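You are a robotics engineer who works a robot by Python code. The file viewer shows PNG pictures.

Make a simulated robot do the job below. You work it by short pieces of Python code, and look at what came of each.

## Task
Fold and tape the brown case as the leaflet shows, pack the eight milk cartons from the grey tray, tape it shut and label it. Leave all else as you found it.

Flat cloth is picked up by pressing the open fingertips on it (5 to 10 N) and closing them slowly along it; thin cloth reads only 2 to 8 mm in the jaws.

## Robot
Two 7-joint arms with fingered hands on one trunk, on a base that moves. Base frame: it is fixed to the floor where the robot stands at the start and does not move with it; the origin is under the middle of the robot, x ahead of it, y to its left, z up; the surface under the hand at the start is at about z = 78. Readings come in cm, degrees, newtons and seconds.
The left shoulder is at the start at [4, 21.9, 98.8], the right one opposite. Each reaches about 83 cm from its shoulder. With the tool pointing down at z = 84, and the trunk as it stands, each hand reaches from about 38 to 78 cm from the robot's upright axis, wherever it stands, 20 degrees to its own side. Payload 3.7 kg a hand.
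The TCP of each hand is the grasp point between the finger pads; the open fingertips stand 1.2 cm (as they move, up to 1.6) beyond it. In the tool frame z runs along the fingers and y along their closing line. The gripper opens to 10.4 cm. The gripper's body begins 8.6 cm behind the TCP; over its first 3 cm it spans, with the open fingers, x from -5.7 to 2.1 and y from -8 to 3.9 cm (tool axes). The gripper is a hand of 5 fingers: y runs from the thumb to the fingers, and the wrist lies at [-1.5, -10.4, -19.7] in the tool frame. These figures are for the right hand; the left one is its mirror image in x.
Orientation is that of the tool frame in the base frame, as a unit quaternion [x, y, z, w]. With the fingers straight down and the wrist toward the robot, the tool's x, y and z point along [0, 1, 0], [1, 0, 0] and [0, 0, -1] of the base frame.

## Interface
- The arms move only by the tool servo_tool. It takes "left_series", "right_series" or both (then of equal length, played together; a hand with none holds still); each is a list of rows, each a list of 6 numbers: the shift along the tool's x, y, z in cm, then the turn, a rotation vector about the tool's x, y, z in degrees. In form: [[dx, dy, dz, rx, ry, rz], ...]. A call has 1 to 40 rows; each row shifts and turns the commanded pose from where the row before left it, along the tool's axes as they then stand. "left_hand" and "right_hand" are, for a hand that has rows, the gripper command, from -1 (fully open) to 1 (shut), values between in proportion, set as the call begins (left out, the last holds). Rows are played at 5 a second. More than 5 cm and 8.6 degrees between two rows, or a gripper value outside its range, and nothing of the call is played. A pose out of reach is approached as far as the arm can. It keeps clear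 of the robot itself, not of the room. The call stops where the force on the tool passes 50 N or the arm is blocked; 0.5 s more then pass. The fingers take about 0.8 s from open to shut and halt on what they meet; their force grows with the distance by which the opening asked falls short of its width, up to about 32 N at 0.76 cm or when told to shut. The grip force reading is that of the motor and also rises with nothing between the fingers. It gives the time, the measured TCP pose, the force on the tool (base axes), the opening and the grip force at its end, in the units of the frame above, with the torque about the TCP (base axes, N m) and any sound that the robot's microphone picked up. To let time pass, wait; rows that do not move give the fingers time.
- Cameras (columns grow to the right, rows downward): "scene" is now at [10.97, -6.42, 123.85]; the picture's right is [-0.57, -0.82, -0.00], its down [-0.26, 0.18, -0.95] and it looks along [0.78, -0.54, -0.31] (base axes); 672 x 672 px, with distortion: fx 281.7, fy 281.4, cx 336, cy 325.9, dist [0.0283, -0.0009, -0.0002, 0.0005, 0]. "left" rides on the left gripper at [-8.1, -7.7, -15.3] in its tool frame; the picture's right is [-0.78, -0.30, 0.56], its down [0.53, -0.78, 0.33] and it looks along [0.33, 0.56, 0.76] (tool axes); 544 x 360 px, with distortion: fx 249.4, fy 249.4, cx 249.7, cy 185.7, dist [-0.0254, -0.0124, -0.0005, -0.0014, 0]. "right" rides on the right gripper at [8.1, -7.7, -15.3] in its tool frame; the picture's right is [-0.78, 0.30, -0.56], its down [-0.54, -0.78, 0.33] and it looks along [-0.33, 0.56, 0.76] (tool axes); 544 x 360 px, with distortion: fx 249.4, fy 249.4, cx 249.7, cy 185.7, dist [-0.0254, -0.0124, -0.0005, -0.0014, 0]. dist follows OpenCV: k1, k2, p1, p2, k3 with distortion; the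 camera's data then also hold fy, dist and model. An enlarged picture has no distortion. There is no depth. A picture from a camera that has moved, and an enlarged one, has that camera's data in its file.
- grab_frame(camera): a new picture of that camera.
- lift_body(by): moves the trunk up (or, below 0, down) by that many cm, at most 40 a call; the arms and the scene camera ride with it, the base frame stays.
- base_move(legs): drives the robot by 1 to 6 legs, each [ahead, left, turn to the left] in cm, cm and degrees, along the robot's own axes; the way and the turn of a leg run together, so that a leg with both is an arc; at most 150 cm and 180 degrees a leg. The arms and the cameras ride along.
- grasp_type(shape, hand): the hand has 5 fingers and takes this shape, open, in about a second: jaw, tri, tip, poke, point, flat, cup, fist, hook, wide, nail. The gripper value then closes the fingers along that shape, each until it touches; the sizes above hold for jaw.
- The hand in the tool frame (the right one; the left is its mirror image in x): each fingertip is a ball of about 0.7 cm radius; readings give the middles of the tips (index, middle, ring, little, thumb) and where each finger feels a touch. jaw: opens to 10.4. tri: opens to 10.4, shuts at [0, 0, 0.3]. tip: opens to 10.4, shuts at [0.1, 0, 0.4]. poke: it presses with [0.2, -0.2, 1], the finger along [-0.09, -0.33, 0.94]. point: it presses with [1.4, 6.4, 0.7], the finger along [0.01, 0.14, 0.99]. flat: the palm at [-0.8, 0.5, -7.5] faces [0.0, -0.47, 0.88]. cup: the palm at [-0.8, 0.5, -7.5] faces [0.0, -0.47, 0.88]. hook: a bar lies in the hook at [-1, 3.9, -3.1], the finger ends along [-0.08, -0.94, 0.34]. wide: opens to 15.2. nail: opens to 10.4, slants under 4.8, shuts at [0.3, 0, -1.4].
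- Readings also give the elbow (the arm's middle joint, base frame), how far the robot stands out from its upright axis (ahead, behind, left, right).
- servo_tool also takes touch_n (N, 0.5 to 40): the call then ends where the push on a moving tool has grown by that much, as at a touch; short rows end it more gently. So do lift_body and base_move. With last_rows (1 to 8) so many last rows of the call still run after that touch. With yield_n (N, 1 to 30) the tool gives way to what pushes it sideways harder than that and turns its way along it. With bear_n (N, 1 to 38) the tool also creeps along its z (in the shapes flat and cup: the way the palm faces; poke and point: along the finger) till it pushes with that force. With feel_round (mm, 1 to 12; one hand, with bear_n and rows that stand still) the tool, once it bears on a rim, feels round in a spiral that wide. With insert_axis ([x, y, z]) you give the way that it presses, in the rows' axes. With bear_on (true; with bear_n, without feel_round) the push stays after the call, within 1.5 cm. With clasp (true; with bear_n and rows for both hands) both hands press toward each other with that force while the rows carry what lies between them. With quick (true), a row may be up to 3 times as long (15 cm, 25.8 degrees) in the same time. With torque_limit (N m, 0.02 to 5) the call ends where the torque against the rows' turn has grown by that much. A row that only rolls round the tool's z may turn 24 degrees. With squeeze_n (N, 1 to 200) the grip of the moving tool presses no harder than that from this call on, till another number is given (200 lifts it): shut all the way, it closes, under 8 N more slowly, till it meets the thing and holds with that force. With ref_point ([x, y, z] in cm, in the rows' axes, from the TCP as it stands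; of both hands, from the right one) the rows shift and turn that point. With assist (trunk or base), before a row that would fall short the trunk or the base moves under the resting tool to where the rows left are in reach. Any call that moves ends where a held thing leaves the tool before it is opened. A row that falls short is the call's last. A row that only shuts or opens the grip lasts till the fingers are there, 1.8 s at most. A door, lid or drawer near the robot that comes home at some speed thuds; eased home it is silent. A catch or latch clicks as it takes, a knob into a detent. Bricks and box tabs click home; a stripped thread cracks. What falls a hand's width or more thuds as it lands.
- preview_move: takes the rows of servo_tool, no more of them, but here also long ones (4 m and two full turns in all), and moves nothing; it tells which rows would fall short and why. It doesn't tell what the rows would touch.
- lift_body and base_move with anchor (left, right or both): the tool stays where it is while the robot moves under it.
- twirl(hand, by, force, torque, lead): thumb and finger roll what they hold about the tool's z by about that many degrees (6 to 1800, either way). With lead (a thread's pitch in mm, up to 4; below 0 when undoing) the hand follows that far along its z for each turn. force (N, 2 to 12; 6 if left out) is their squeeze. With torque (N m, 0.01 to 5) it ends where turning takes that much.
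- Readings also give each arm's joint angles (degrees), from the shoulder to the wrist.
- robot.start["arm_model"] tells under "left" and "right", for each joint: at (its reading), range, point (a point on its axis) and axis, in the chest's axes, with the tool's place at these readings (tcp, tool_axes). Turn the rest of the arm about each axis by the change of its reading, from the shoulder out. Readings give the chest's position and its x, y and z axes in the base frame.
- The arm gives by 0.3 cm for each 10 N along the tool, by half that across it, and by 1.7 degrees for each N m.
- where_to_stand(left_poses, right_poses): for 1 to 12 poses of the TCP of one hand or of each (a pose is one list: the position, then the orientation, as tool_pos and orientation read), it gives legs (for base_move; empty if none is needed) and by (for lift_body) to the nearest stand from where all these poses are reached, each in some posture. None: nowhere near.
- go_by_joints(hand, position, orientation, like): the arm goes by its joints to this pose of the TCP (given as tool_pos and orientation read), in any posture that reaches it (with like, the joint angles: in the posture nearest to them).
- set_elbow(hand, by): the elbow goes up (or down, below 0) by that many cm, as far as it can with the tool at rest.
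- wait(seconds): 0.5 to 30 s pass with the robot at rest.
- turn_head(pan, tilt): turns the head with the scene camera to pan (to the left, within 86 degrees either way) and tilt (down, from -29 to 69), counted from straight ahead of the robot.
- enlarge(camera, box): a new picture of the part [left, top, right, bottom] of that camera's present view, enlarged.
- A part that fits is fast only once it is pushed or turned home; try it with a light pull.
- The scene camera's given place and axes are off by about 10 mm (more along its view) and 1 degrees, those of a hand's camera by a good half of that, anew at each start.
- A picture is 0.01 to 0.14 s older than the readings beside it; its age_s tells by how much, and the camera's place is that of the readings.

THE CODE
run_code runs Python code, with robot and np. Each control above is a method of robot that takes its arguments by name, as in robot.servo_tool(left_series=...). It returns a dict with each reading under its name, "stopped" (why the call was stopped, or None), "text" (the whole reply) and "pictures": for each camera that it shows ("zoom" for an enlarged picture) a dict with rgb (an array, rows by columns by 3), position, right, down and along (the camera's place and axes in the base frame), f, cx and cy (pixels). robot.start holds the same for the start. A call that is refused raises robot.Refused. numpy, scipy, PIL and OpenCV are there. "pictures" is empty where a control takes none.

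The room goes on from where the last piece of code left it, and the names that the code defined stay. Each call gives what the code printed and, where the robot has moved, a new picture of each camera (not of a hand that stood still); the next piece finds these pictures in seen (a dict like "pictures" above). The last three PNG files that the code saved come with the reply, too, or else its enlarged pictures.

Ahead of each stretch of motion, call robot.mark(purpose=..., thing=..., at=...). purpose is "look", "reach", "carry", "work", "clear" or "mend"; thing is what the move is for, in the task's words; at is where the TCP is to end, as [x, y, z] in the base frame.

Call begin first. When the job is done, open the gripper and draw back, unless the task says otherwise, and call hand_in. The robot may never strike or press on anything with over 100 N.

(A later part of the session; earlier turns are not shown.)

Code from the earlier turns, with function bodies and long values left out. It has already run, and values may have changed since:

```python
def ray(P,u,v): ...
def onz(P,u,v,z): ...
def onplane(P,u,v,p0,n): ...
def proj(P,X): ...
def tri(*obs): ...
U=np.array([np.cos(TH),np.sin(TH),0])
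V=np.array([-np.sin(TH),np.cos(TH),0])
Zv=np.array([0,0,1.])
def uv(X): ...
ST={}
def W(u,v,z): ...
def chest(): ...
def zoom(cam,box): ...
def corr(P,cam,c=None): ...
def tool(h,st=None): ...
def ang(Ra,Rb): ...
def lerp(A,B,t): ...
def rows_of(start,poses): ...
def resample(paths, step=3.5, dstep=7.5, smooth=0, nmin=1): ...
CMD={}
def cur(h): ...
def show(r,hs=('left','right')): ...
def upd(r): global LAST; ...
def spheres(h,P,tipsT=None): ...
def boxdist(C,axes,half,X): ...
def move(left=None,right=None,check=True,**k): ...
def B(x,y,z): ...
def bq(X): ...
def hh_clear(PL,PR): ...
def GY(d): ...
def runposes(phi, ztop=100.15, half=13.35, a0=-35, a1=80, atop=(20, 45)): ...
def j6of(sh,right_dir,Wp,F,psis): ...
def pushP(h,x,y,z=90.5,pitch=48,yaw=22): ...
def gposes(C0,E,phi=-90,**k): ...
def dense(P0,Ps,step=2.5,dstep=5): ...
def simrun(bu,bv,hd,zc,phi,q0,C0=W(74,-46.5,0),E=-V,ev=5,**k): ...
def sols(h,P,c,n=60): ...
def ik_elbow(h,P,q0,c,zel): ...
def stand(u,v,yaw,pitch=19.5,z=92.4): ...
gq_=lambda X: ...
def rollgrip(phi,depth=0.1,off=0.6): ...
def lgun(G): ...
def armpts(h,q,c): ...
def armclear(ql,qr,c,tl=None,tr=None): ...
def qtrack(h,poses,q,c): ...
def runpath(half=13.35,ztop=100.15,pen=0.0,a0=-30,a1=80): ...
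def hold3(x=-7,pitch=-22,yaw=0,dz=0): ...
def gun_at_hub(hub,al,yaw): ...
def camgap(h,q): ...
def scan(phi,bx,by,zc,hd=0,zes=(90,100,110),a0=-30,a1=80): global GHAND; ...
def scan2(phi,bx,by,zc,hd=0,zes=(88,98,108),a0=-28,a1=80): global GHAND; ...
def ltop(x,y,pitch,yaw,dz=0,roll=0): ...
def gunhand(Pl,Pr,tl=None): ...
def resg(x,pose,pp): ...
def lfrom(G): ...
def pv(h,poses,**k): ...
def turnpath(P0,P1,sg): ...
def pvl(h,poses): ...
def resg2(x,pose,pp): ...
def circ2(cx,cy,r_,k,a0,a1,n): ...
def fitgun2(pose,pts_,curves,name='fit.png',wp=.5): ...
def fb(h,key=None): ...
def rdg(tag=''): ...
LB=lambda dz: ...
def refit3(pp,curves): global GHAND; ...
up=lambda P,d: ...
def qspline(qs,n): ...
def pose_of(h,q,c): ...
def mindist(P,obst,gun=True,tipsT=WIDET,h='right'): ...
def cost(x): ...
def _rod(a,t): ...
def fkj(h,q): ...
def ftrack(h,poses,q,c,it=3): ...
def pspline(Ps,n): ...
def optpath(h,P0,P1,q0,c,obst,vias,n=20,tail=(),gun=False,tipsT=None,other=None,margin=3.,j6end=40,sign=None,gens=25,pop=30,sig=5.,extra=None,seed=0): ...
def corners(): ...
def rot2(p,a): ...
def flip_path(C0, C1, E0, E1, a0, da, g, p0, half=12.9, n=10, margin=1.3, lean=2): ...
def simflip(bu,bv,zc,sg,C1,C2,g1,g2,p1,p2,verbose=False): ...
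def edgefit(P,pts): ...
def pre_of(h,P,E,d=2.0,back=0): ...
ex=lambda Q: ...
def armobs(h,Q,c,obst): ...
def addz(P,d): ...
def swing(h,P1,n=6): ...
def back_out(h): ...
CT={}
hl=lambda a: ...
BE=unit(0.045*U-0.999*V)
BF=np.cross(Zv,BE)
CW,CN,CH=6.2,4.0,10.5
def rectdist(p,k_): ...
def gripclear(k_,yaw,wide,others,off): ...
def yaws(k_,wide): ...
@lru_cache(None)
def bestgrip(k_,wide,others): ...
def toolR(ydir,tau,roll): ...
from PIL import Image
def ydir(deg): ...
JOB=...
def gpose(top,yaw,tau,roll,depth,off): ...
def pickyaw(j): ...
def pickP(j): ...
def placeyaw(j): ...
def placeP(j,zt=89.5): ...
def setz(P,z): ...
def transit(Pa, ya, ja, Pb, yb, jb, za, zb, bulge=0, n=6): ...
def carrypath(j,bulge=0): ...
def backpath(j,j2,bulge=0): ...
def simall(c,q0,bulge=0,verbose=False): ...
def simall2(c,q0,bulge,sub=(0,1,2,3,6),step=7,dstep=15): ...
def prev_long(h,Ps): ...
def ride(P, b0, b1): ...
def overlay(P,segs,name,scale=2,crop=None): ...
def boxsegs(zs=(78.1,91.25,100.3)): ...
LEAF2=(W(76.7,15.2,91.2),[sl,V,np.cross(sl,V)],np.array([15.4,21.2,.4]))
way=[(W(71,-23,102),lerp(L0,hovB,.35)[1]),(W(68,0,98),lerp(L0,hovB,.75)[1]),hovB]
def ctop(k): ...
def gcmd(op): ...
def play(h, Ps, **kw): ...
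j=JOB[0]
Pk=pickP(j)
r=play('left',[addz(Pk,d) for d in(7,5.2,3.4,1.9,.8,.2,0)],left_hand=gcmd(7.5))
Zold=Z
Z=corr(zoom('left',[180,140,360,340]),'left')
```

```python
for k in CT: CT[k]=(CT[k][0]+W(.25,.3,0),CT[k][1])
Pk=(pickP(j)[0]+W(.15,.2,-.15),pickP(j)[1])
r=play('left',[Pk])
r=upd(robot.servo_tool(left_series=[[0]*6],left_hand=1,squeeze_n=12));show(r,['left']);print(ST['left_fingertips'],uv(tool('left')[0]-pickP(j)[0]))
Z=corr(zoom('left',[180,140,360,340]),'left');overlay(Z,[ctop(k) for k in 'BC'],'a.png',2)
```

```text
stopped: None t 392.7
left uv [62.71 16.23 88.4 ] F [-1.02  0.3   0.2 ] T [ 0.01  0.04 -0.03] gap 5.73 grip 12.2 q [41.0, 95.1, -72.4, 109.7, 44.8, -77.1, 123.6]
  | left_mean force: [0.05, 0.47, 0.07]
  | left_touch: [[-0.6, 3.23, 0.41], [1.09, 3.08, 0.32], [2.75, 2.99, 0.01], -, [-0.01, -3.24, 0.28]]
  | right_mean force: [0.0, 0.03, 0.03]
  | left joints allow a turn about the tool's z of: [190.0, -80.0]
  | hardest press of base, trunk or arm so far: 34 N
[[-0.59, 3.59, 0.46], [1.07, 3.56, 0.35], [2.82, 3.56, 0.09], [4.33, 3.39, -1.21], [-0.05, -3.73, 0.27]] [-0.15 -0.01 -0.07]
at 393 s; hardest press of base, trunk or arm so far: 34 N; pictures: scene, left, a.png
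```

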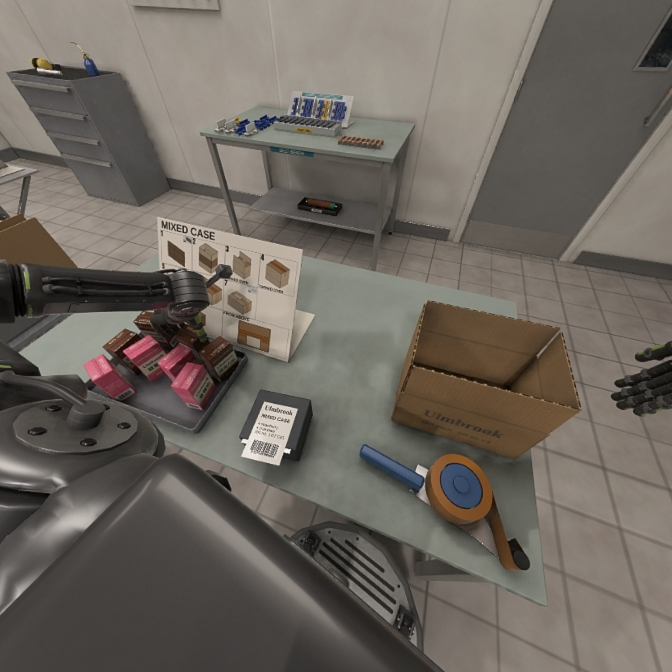

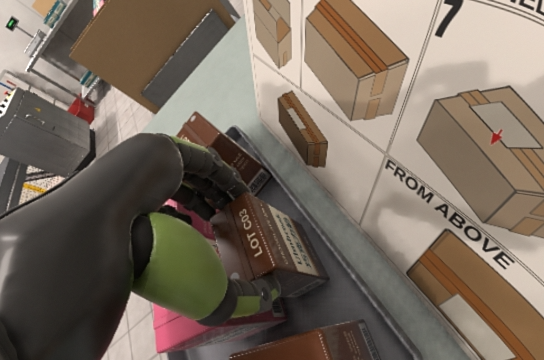

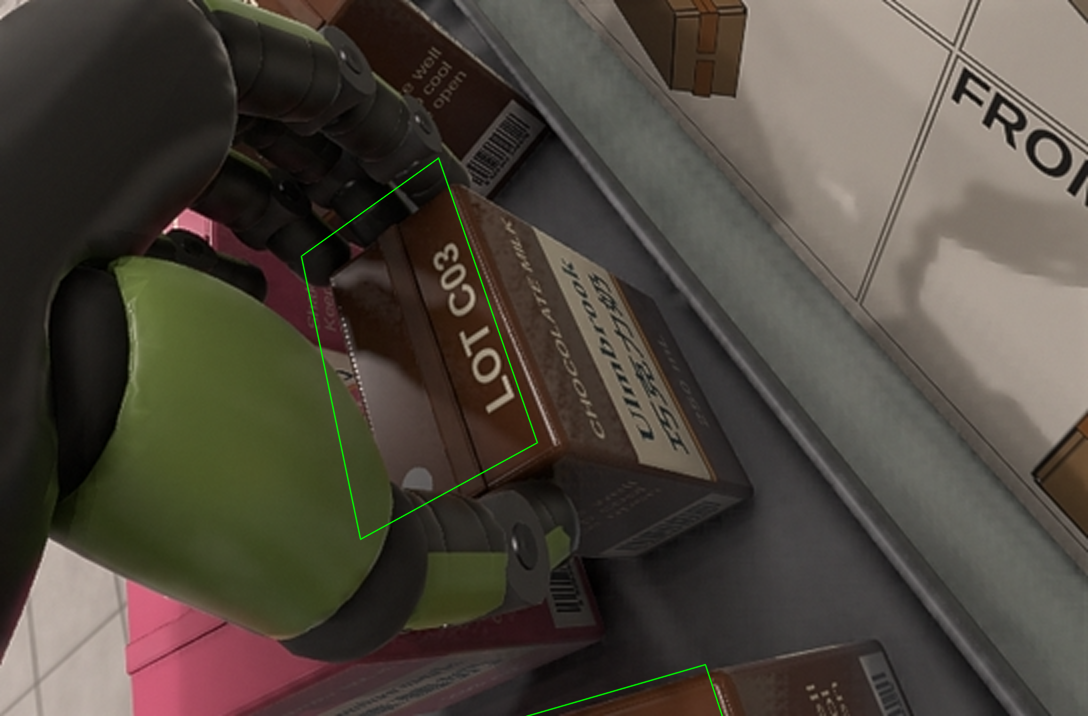

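```python
ZS=corr(zoom('scene',[160,310,260,410]),'scene');Image.fromarray(ZS['rgb']).resize((1344,1344),Image.BICUBIC).save('b.png')
ZL=corr(zoom('left',[170,90,420,360]),'left');Image.fromarray(ZL['rgb']).resize((1088,716),Image.BICUBIC).save('a.png');print(ZL['rgb'].shape)
Image.fromarray(Zold['rgb']).resize((1088,716),Image.BICUBIC).save('c.png')
```

```text
(358, 544, 3)
at 393 s; hardest press of base, trunk or arm so far: 34 N; pictures: b.png, a.png, c.png
```

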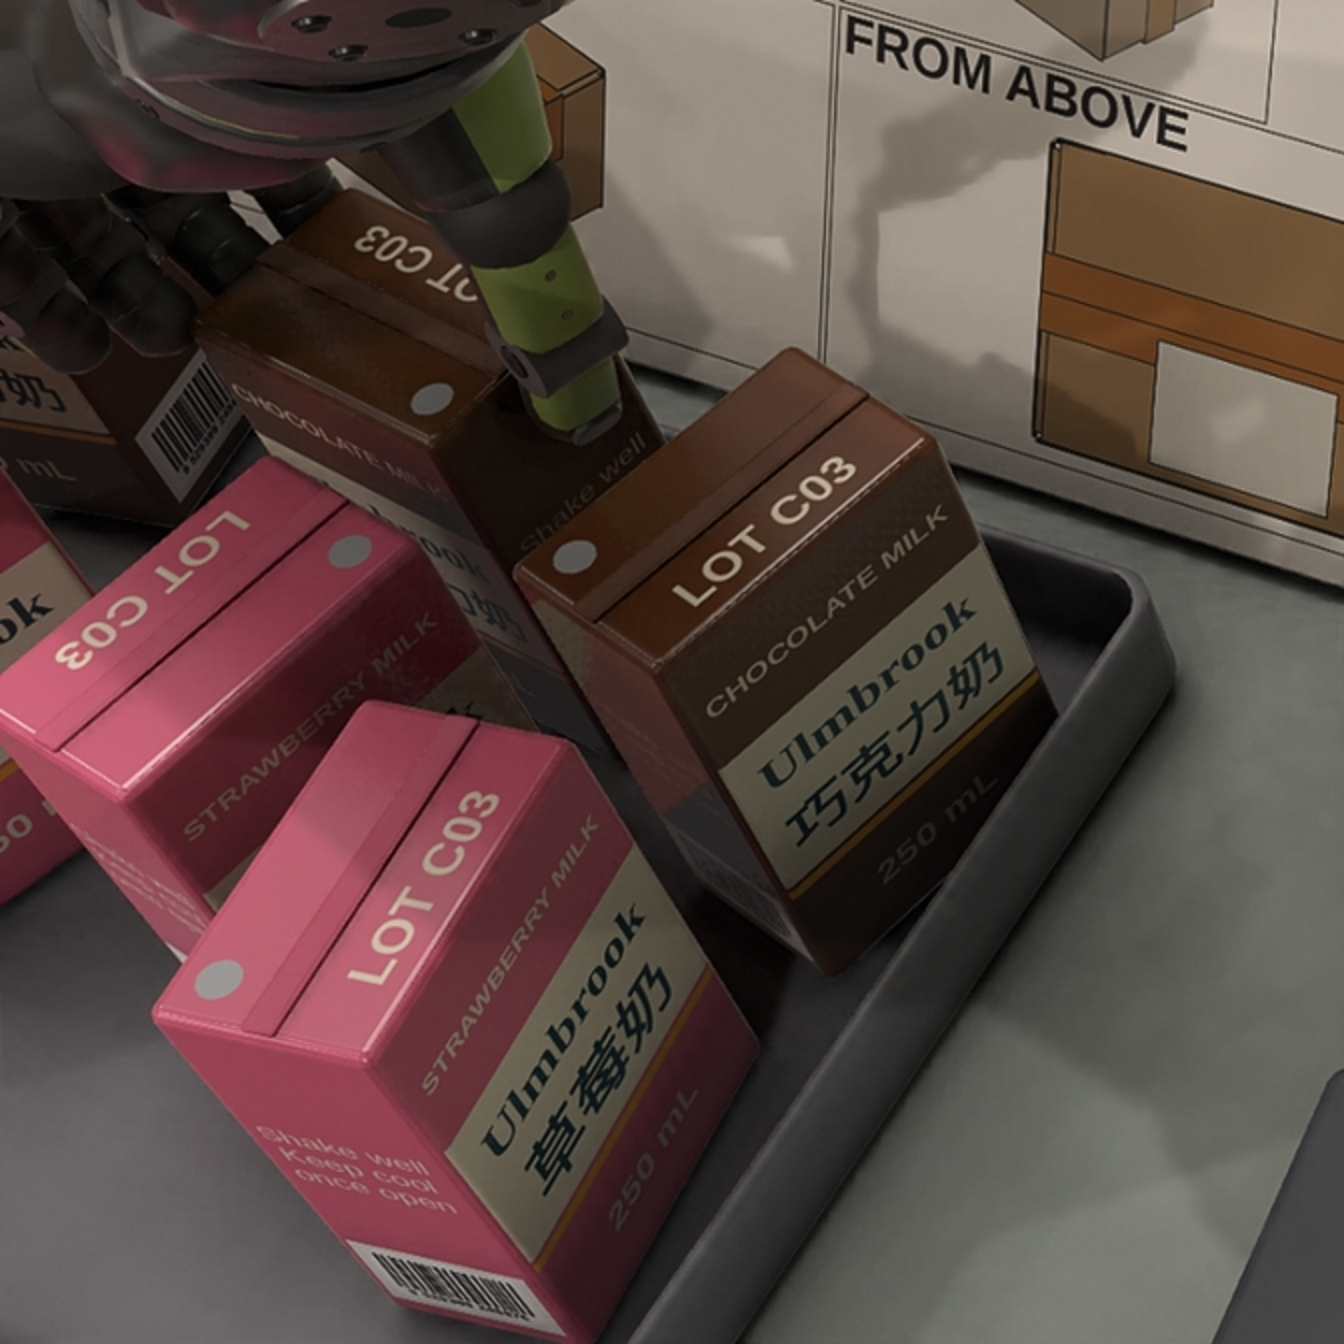

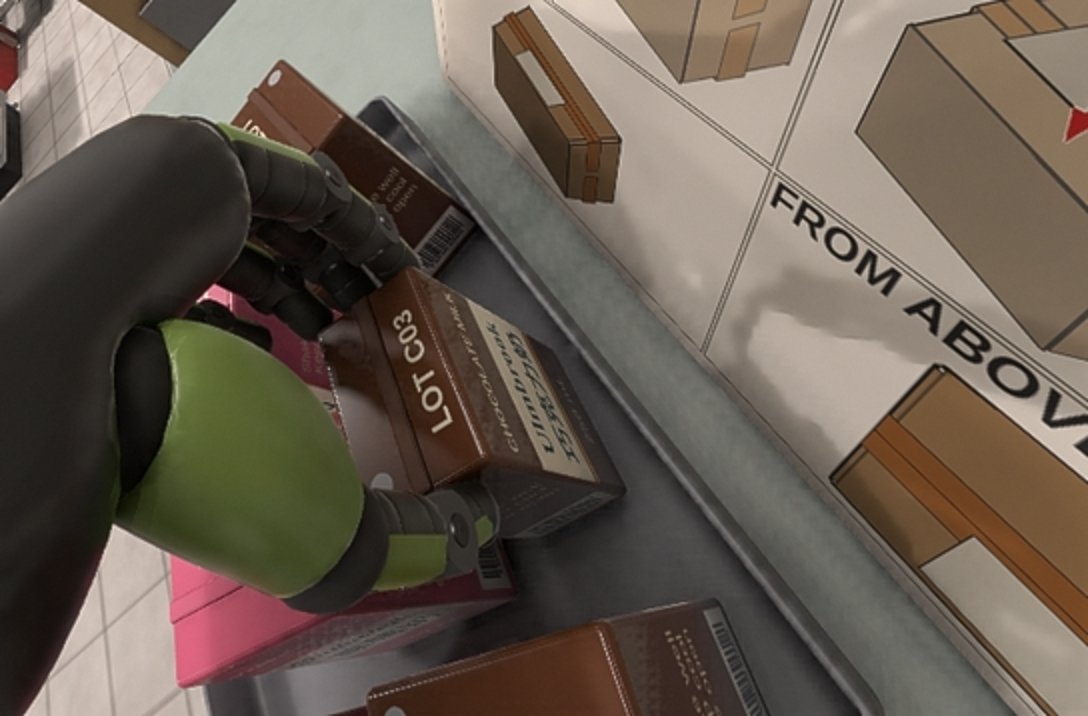

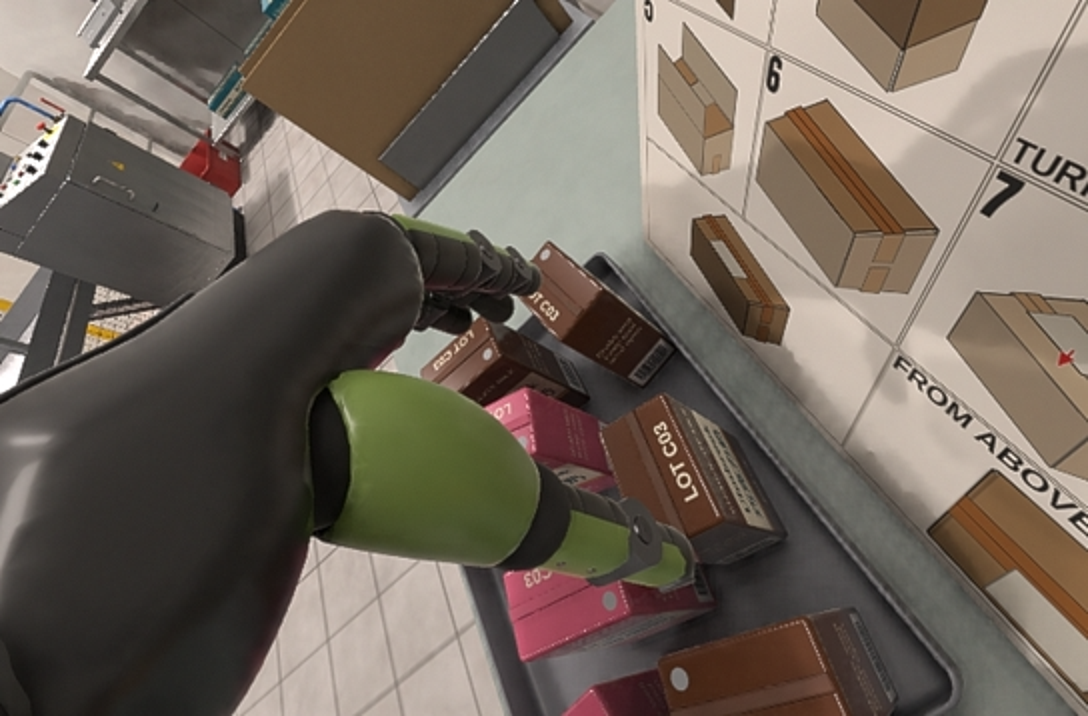

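```python
h2=lambda x,y:((x+.5)/2-.5,(y+.5)/2-.5)
def T(*o):
    X,res=tri(*[(P,*h2(x,y)) for P,x,y in o]);return uv(X).round(2),res
print('C dot',T((ZS,574,557),(Zold,680,679)),T((ZS,574,557),(ZL,394,714)))
print('C farleft',T((ZS,793,347),(Zold,808,617)),T((ZS,793,347),(ZL,607,621)))
print('C nearleft',T((ZS,513,572),(Zold,657,659)),T((ZS,513,572),(ZL,367,692)))
print('D dot',T((ZS,350,551),(Zold,609,601)))
print('D near right',T((ZS,122,800),(Zold,522,660)),T((ZS,122,800),(ZL,180,686)))
print('B dot',T((ZS,432,398),(ZL,381,484)))
print('B farleft',T((ZS,350,190),(ZL,412,267)))
print('A corner',T((Zold,548,242),(ZL,280,60)),T((Zold,601,288),(ZL,346,116)))
for nm,top,bot in(('E',(365,1062),(585,1350)),('C',(657,668),(836,974))):
    for z0 in(78.2,78.6,79):
        b=onz(ZS,*h2(*bot),z0);w=ray(ZS,*h2(*top));o=np.array(ZS['position']);t=((b-o)[:2]@w[:2])/(w[:2]@w[:2]);print(nm,z0,uv(o+w*t).round(2),uv(b).round(2))
print('C bottom',T((ZL,717,601),(Zold,851,608)))
p,R=tool('left');print('thumb tip',uv(p+R@np.array(ST['left_fingertips'][4])),proj(ZS,p+R@np.array(ST['left_fingertips'][4]))*2,proj(ZL,p+R@np.array(ST['left_fingertips'][4]))*2,proj(ZL,p+R@np.array(ST['left_fingertips'][0]))*2)
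```

```text
C dot (array([58.94,  9.35, 89.08]), array([0.05, 0.05])) (array([59.03,  9.57, 88.88]), array([0.11, 0.11]))
C farleft (array([64.3,  8.8, 88.9]), array([0.06, 0.06])) (array([64.37,  8.86, 88.81]), array([0.05, 0.05]))
C nearleft (array([58.38, 10.3 , 88.9 ]), array([0.08, 0.08])) (array([58.43, 10.31, 88.83]), array([0.04, 0.04]))
D dot (array([57.65, 13.01, 89.13]), array([0.07, 0.07]))
D near right (array([52.3 , 13.24, 88.93]), array([0.06, 0.06])) (array([52.35, 13.26, 88.83]), array([0., 0.]))
B dot (array([60.98, 14.  , 89.01]), array([0.03, 0.03]))
B farleft (array([64.58, 18.8 , 88.86]), array([0.03, 0.03]))
A corner (array([64.1 , 32.47, 88.58]), array([0., 0.])) (array([65.04, 27.21, 87.96]), array([0.04, 0.04]))
E 78.2 [49.97  6.53 88.5 ] [49.88  6.57 78.2 ]
E 78.6 [49.86  6.28 88.84] [49.78  6.32 78.6 ]
E 79 [49.76  6.04 89.18] [49.68  6.07 79.  ]
C 78.2 [57.82  6.95 88.49] [57.84  6.94 78.2 ]
C 78.6 [57.67  6.7  88.82] [57.69  6.69 78.6 ]
C 79 [57.52  6.45 89.16] [57.53  6.44 79.  ]
C bottom (array([63.59,  9.04, 76.08]), array([0.02, 0.02]))
thumb tip [62.14 12.55 88.  ] [[558.38 407.35]] [[461.36 512.95]] [[397.91 269.63]]
at 393 s; hardest press of base, trunk or arm so far: 34 N; pictures: none, as the robot has not moved
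```

```python
ZT=corr(zoom('scene',[70,280,260,440]),'scene');ZC=88.95
pk={'H':[(88,700),(220,628),(292,742),(152,818)],'G':[(222,575),(378,443),(455,478),(303,610)],'F':[(364,607),(542,492),(603,545),(420,665)],
    'D':[(605,690),(765,556),(845,601),(683,742)],'E':[(702,858),(815,688),(930,712),(820,886)],'C':[(897,618),(1045,495),(1123,545),(968,674)]}
for k,cs in pk.items():
    X=np.array([onz(ZT,*h2(*p),ZC-.05) for p in cs]);C=X.mean(0);C[2]=ZC
    e1=(X[1]-X[0]+X[2]-X[3])/2;e2=(X[2]-X[1]+X[3]-X[0])/2
    w=e1 if np.linalg.norm(e1)>np.linalg.norm(e2) else e2;ya=np.degrees(np.arctan2(w@V,w@U))+90;ya=CT[k][1]+((ya-CT[k][1]+90)%180-90)
    print(k,uv(C).round(2),uv(C-CT[k][0]).round(2),round(ya,1),round(CT[k][1],1),np.linalg.norm(e1).round(2),np.linalg.norm(e2).round(2))
    CT[k]=(C,(ya+CT[k][1])/2)
for p in((548,242),(601,288),(557,346)): print(uv(onz(Zold,*h2(*p),ZC-.05)).round(2))
for p in((280,60),(346,116)): print(uv(onz(ZL,*h2(*p),ZC-.05)).round(2))
for p in((437,397),(497,320)): print(uv(onz(ZT,*h2(*p),ZC-.05)).round(2))
print([uv(x).round(2) for x in ctop('A')])
p,R=tool('left');Bc=[onz(ZL,*h2(*q),ZC-.05) for q in((412,267),(487,464),(319,337))];print('B in tool',[(R.T@(x-p)).round(2) for x in Bc])
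```

```text
H [47.54 27.99 88.95] [-0.06  0.16 -0.55] -23.1 -23.1 3.8 6.04
G [55.01 29.89 88.95] [ 0.04  0.19 -0.62] 88.3 88.1 6.04 3.64
F [55.06 23.86 88.95] [ 0.01  0.16 -0.65] 73.1 72.1 6.03 3.67
D [55.65 14.62 88.95] [ 0.05  0.08 -0.65] 80.4 80.4 6.13 3.68
E [52.59  8.51 88.95] [-0.03 -0.06 -0.49] -81.5 -82.2 6.09 3.89
C [60.95  7.83 88.95] [ 0.09 -0.02 -0.54] 76.6 75.7 6.17 3.69
[64.17 32.11 88.9 ]
[65.17 26.4  88.9 ]
[61.24 25.46 88.9 ]
[64.22 31.9  88.9 ]
[65.35 25.95 88.9 ]
[60.52 31.43 88.9 ]
[64.17 32.37 88.9 ]
[array([61.55, 25.12, 89.75]), array([65.45, 26.  , 89.75]), array([64.08, 32.05, 89.75]), array([60.18, 31.17, 89.75]), array([61.55, 25.12, 89.75])]
B in tool [array([-1.46,  2.79, -0.4 ]), array([-1.58, -3.21, -0.61]), array([ 2.31,  2.61, -0.41])]
at 393 s; hardest press of base, trunk or arm so far: 34 N; pictures: 665_zoom.png
```

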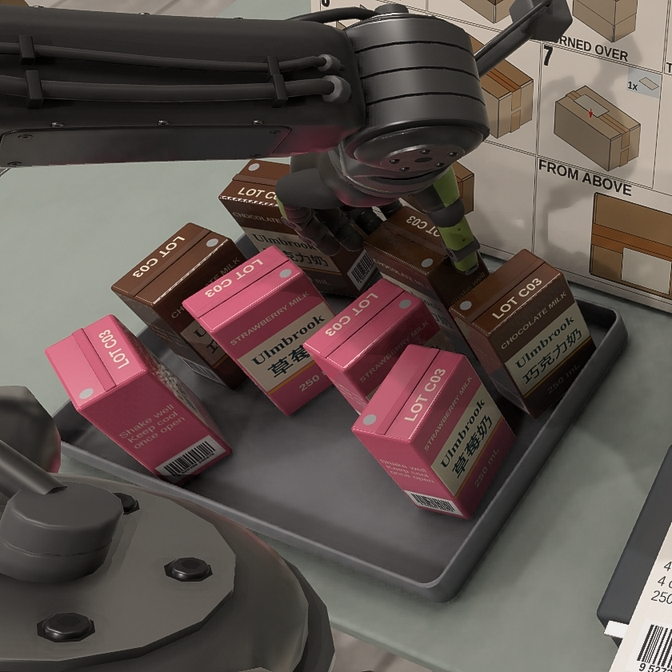

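```python
CT['A']=(W(62.8,28.8,ZC),11.5);CT['B']=(np.r_[(p+R@np.array([.45,-.1,0]))[:2],ZC],CT['B'][1])
ZB=corr(zoom('scene',[385,285,595,495]),'scene');Image.fromarray(ZB['rgb']).resize((1344,1344),Image.BICUBIC).save('b.png')
ZR=corr(zoom('right',[90,90,330,350]),'right');Image.fromarray(ZR['rgb']).resize((1088,716),Image.BICUBIC).save('a.png')
```

```text
at 393 s; hardest press of base, trunk or arm so far: 34 N; pictures: b.png, a.png
```

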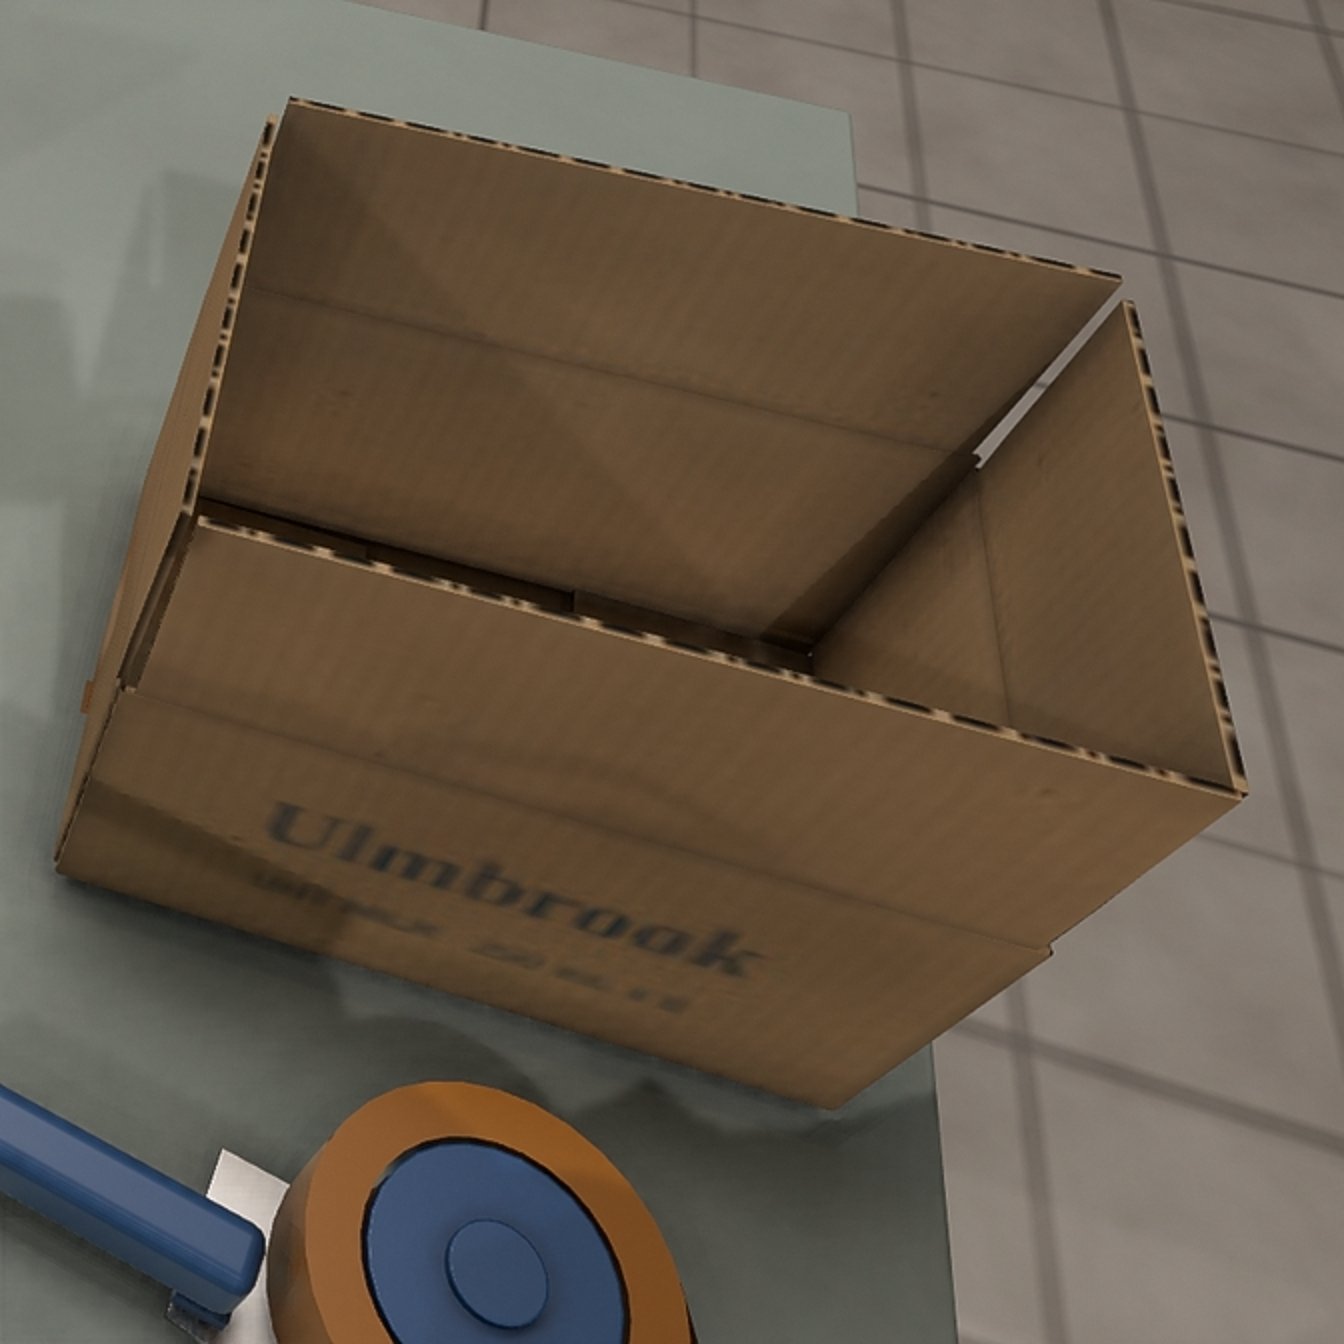

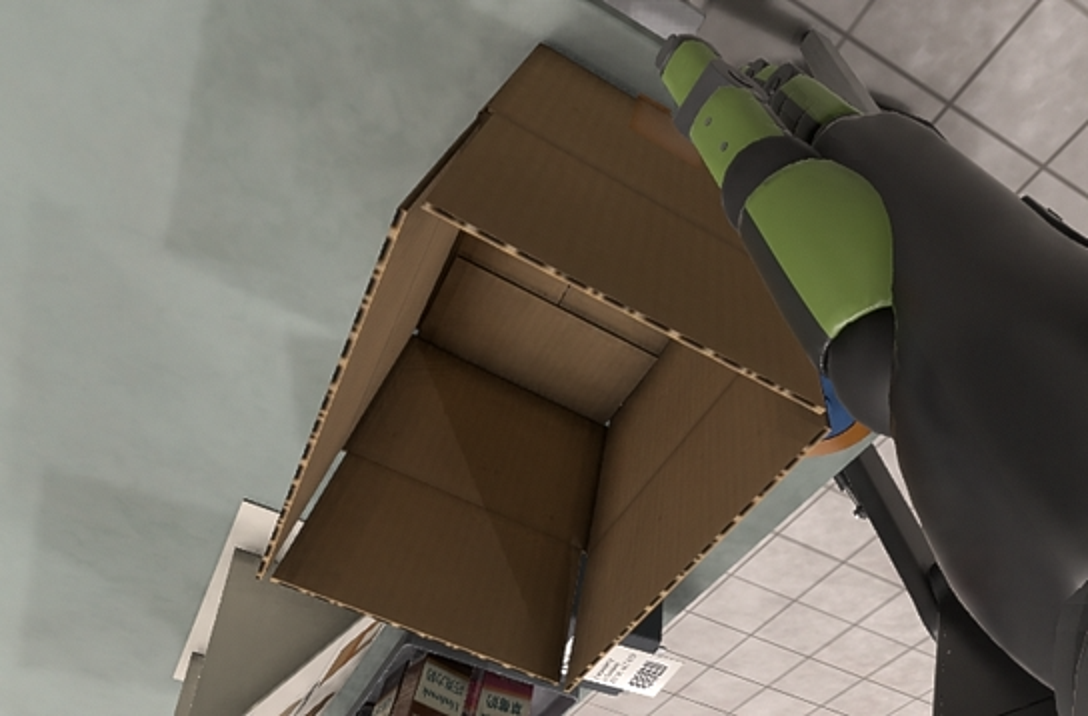

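```python
def Tb(*o):
    X,res=tri(*[(P,*h2(x,y)) for P,x,y in o]);return bq(X).round(2),res
print('far flap R',Tb((ZB,1121,279),(ZR,402,209)),'L',Tb((ZB,290,100),(ZR,259,576)))
print('near flap R',Tb((ZB,1243,795),(ZR,828,428)),'L',Tb((ZB,199,520),(ZR,568,689)))
print('right flap far',Tb((ZB,1129,302),(ZR,425,205)),'near',Tb((ZB,1240,790),(ZR,824,411)))
print('left flap far',Tb((ZB,272,117),(ZR,273,580)),'near',Tb((ZB,186,512),(ZR,562,684)))
print('wall top far R',Tb((ZB,977,462),(ZR,489,110)),'near L',Tb((ZB,125,686),(ZR,585,550)))
print('floor step far',Tb((ZB,368,548),(ZR,459,256)))
for p_ in((58,872),(835,1108)): print(bq(onz(ZB,*h2(*p_),78.2)).round(2))
print(bq(onz(ZR,*h2(540,43),78.2)).round(2))
```

```text
far flap R (array([ 13.01,   9.82, 100.29]), array([0.04, 0.04])) L (array([-12.21,   9.83, 100.18]), array([0.03, 0.03]))
near flap R (array([ 12.42,  -8.44, 100.84]), array([0.02, 0.02])) L (array([-12.84,  -8.47, 100.71]), array([0.09, 0.09]))
right flap far (array([13.33,  9.22, 99.95]), array([0.02, 0.02])) near (array([ 12.74,  -8.03, 100.4 ]), array([0.04, 0.04]))
left flap far (array([-12.67,   9.13,  99.91]), array([0.01, 0.01])) near (array([-13.16,  -8.14, 100.41]), array([0.13, 0.13]))
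wall top far R (array([13.5 ,  9.42, 91.02]), array([0.11, 0.11])) near L (array([-13.17,  -8.49,  91.36]), array([0.02, 0.02]))
floor step far (array([-3.62,  8.29, 78.84]), array([0.05, 0.05]))
[-13.15  -8.92  78.2 ]
[13.17 -8.82 78.2 ]
[13.39  9.27 78.2 ]
at 393 s; hardest press of base, trunk or arm so far: 34 N; pictures: none, as the robot has not moved
```

```python
tl=np.radians(1.5);BF2=BF*np.cos(tl)-Zv*np.sin(tl);BZ2=np.cross(BE,BF2)
WALLS=[(B(0,-8.7,89.5),[BE,BF2,BZ2],np.array([13.2,.17,11.3])),(B(0,9.5,89.2),[BE,BF2,BZ2],np.array([13.2,.17,11.1])),
       (B(-13.0,.4,89.2),[BE,BF2,BZ2],np.array([.2,9.1,11.0])),(B(13.1,.4,89.2),[BE,BF2,BZ2],np.array([.2,9.1,11.0]))]
JOB=[('B',81,1, 7.0,-4.8,-2,0,.55,.45),('A',103,1,7.0,-.3,-2,5,1.0,.8),('H',67,1,-7.2,-4.8,13,0,1.5,.5),('G',-2,1,7.0,4.2,-2,5,1.0,.8),
     ('F',-18,1,-7.2,-.3,13,5,1.5,.8),('D',-10,1,-7.2,4.2,13,5,1.5,.8),('E',98,0,0,-3.1,13,0,1.5,1.4),('C',76,0,0,3.6,0,0,1.2,1.4)]
def cbox(C,ya): return (np.array(C)-Zv*5.25,[ydir(ya),ydir(ya+90),Zv],np.array([2,3.1,5.25]))
INTRAY=set(CT);PACKED={}
def jtips(op): a=op/2+.7;return [[.6,a,.4],[-1.1,a,.4],[-2.8,a,0.05],[-4.3,a,-1.3],[0,-a,.3]]
def cpts(j,Pk):
    C,ax,hf=cbox(*CT[j[0]]);g=np.array([[a,b,c_] for a in(-1,0,1) for b in(-1,0,1) for c_ in np.linspace(-1,1,6)])*hf
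    return (C+g@np.array(ax)-Pk[0])@Pk[1]
def chk(Ps,j,op,held=None,skip=None):
    obst={'near':WALLS[0],'far':WALLS[1],'L':WALLS[2],'R':WALLS[3],'leaf':LEAF2}
    obst.update({k:cbox(*CT[k]) for k in INTRAY if k!=skip});obst.update({'p'+k:cbox(*v) for k,v in PACKED.items() if k!=skip})
    hd={k:99 for k in obst};cd=dict(hd)
    for P in Ps:
        X,rad=spheres('left',P,jtips(op))
        for k,o in obst.items():
            hd[k]=min(hd[k],(boxdist(*o,X)-rad).min())
            if held is not None: cd[k]=min(cd[k],boxdist(*o,P[0]+held@P[1].T).min())
    print(' hand',{k:round(float(v),2) for k,v in hd.items() if v<3},'carton',{k:round(float(v),2) for k,v in cd.items() if v<3})
def ease(start,way,step=4.2,dstep=8.2,smooth=.45,acc=(.3,.6,.85),dec=(.75,.5,.3,.15)):
    # rows along the smoothed way, with slower first and last rows
    fine=[start]+resample({'left':[start]+list(way)},step/10,dstep/10,smooth)['left'];N=len(fine)-1
    m=max(0,int(np.ceil(N/10-sum(acc)-sum(dec))));s=np.cumsum(list(acc)+[1]*m+list(dec));s=s/s[-1]*N
    return [lerp(fine[min(int(x),N-1)],fine[min(int(x),N-1)+1],x-min(int(x),N-1)) for x in s]
def carryway(j,Pk,zend,bulge=6,dy=0,zlift=102.5,ztop=113):
    b=placeP(j);b=(b[0]+BF*dy,b[1]);tr=transit(Pk,pickyaw(j),j,b,placeyaw(j),j,zlift,ztop,bulge)
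    tr[0]=setz(Pk,zlift);tr[-1]=setz(b,ztop-.5)
    return [setz(Pk,(Pk[0][2]+zlift)/2)]+tr+[setz(b,(ztop+zend)/2),setz(b,zend)]
j=JOB[0];Pk=cur('left');held=cpts(j,tool('left'))
Ps=ease(Pk,carryway(j,Pk,101.5));print(len(Ps));chk(Ps,j,6.2,held,'B');print(np.array([uv(P[0]) for P in Ps]).round().T)
Q,E=ftrack('left',Ps,ST['left_joint angles'],chest());print(E.max(),Q[::4].round(),Q[-1].round());print(prev_long('left',Ps)['text'].split('\n')[0])
chk([setz(placeP(j),z) for z in(100,97,94,91,89)],j,7.0,held,'B')
print(min(hh_clear(P,tool('right')) for P in Ps+[placeP(j)]))
```

```text
30
 hand {'near': 1.67, 'R': 1.51, 'F': 2.05, 'C': 2.32} carton {'near': 1.44, 'L': 2.72, 'R': 2.9, 'D': 1.39}
[[ 63.  63.  63.  63.  64.  65.  66.  67.  68.  69.  70.  70.  71.  71.  71.  72.  72.  72.  71.  71.  71.  70.  70.  69.  68.  68.  68.  68.  68.  68.]
 [ 16.  16.  16.  16.  14.  11.   7.   4.   1.  -3.  -6. -10. -13. -17. -20. -24. -27. -30. -34. -37. -41. -44. -48. -51. -55. -56. -56. -56. -56. -56.]
 [ 90.  92.  95. 100. 103. 104. 106. 107. 108. 109. 110. 111. 111. 112. 112. 113. 113. 113. 113. 113. 113. 113. 113. 113. 112. 108. 105. 103. 102. 102.]]
9.365203907078737e-07 [[  42.   96.  -71.  110.   46.  -78.  122.]
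 [  51.  103.  -57.  118.   57.  -92.  106.]
 [  57.   88.  -45.  128.   57. -101.   87.]
 [  66.   67.  -42.  128.   58. -105.   68.]
 [  72.   48.  -47.  122.   62.  -99.   49.]
 [  76.   29.  -52.  107.   67.  -89.   26.]
 [  79.    8.  -56.   84.   77.  -82.   -5.]
 [  69.    8.  -61.   83.   72.  -73.  -11.]] [ 68.   8. -61.  83.  72. -73. -12.]
every row is in reach
 hand {'near': -0.01, 'R': 0.94} carton {'near': 1.44, 'R': 2.9}
9.4
at 393 s; hardest press of base, trunk or arm so far: 34 N; pictures: scene
```

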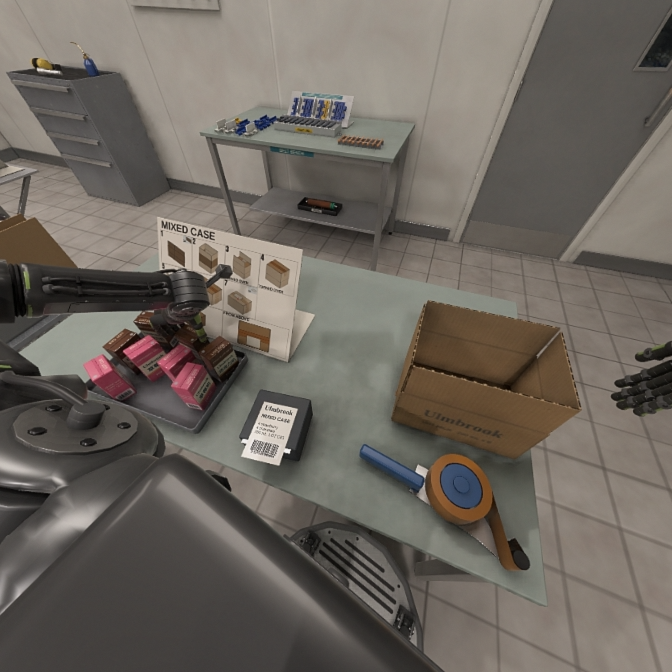

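```python
robot.mark(purpose='carry',thing='milk carton into the case',at=[float(x) for x in placeP(j)[0]])
r=play('left',Ps);show(r,['left']);print(bq(tool('left')[0]),bq(Ps[-1][0]),ang(tool('left')[1],Ps[-1][1]))
def heldsegs(P,held):
    g=held.reshape(3,3,6,3);w=lambda a:P[0]+a@P[1].T
    return [w(np.array([g[0,0,k],g[2,0,k],g[2,2,k],g[0,2,k],g[0,0,k]])) for k in(0,5)]
Z=corr(zoom('left',[130,100,430,360]),'left');overlay(Z,heldsegs(tool('left'),held),'a.png',2)
Z2=corr(zoom('scene',[385,255,615,485]),'scene');overlay(Z2,heldsegs(tool('left'),held),'b.png',1)
```

```text
stopped: None t 399.9
left uv [ 67.54 -56.09 101.69] F [ 0.   0.  -2.3] T [0.   0.   0.01] gap 5.64 grip 12.3 q [68.2, 9.0, -61.3, 84.9, 71.5, -72.6, -10.7]
  | left_touch: [[-0.57, 3.2, 0.41], [0.97, 3.11, 0.4], [2.69, 2.97, -0.15], -, [-0.09, -3.25, 0.3]]
  | left joints allow a turn about the tool's z of: [70.0, -150.0]
  | hardest press of base, trunk or arm so far: 34 N
[  7.19  -5.69 101.69] [  7.    -5.25 101.5 ] 0.14887393615613673
at 400 s; hardest press of base, trunk or arm so far: 34 N; pictures: scene, left, a.png, b.png
```

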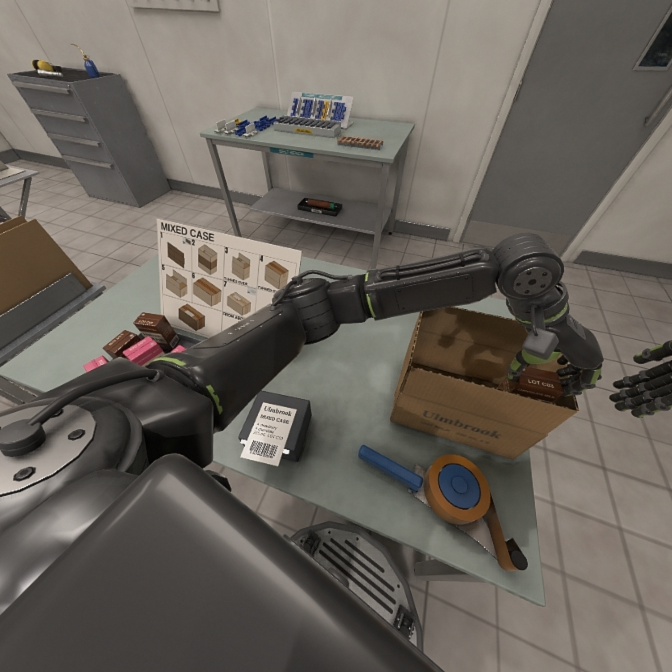

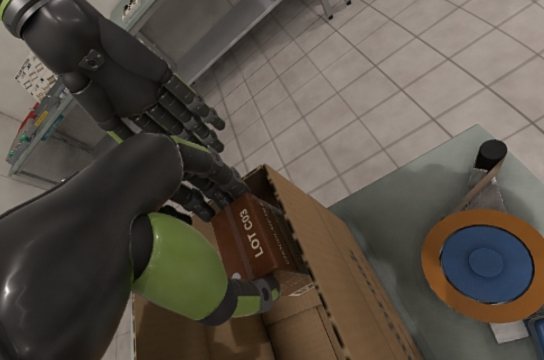

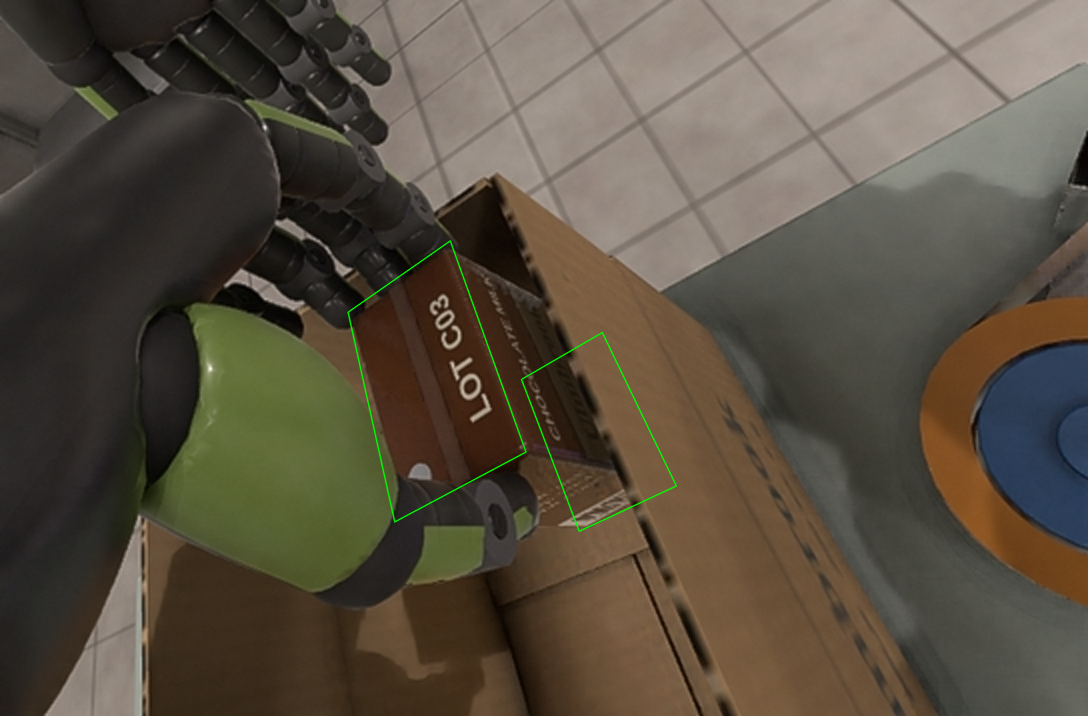

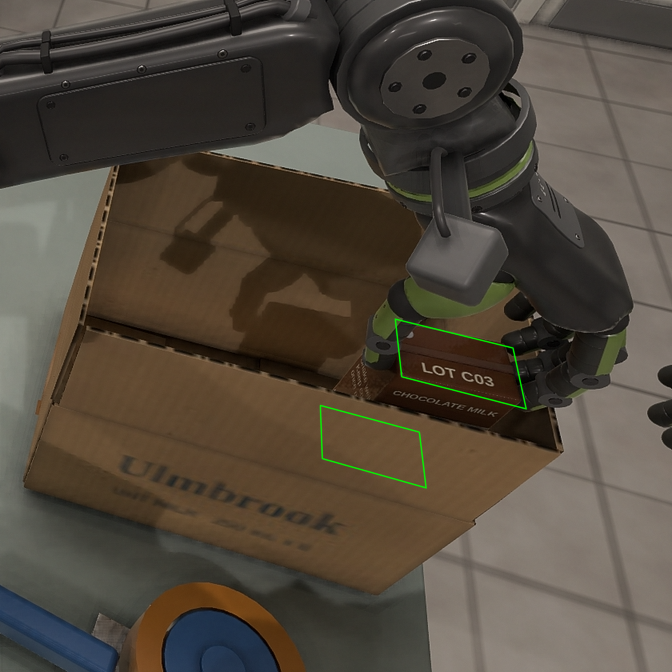

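```python
CMD.pop('left',None)
Z2=corr(zoom('scene',[500,300,620,420]),'scene')
p,R=tool('left')
def tsegs(y): return [[p+R@np.array([x,y,z]) for x,z in((-1.4,0),(-1.4,-9),(0,-9),(0,0),(-1.4,0))]]
overlay(Z2,tsegs(5)+tsegs(6),'b.png',2)
Z3=corr(zoom('right',[90,90,330,350]),'right');overlay(Z3,tsegs(5)+tsegs(6),'a.png',2)
for q in((367,158),(423,212),(260,120)): print((R.T@(onplane(Z,*h2(*q),p+R@np.array([-1.4,0,0]),R[:,0])-p)).round(2))
```

```text
[-1.4   4.8  -3.17]
[-1.4   3.86 -1.12]
[-1.4   3.73 -6.96]
at 400 s; hardest press of base, trunk or arm so far: 34 N; pictures: b.png, a.png
```

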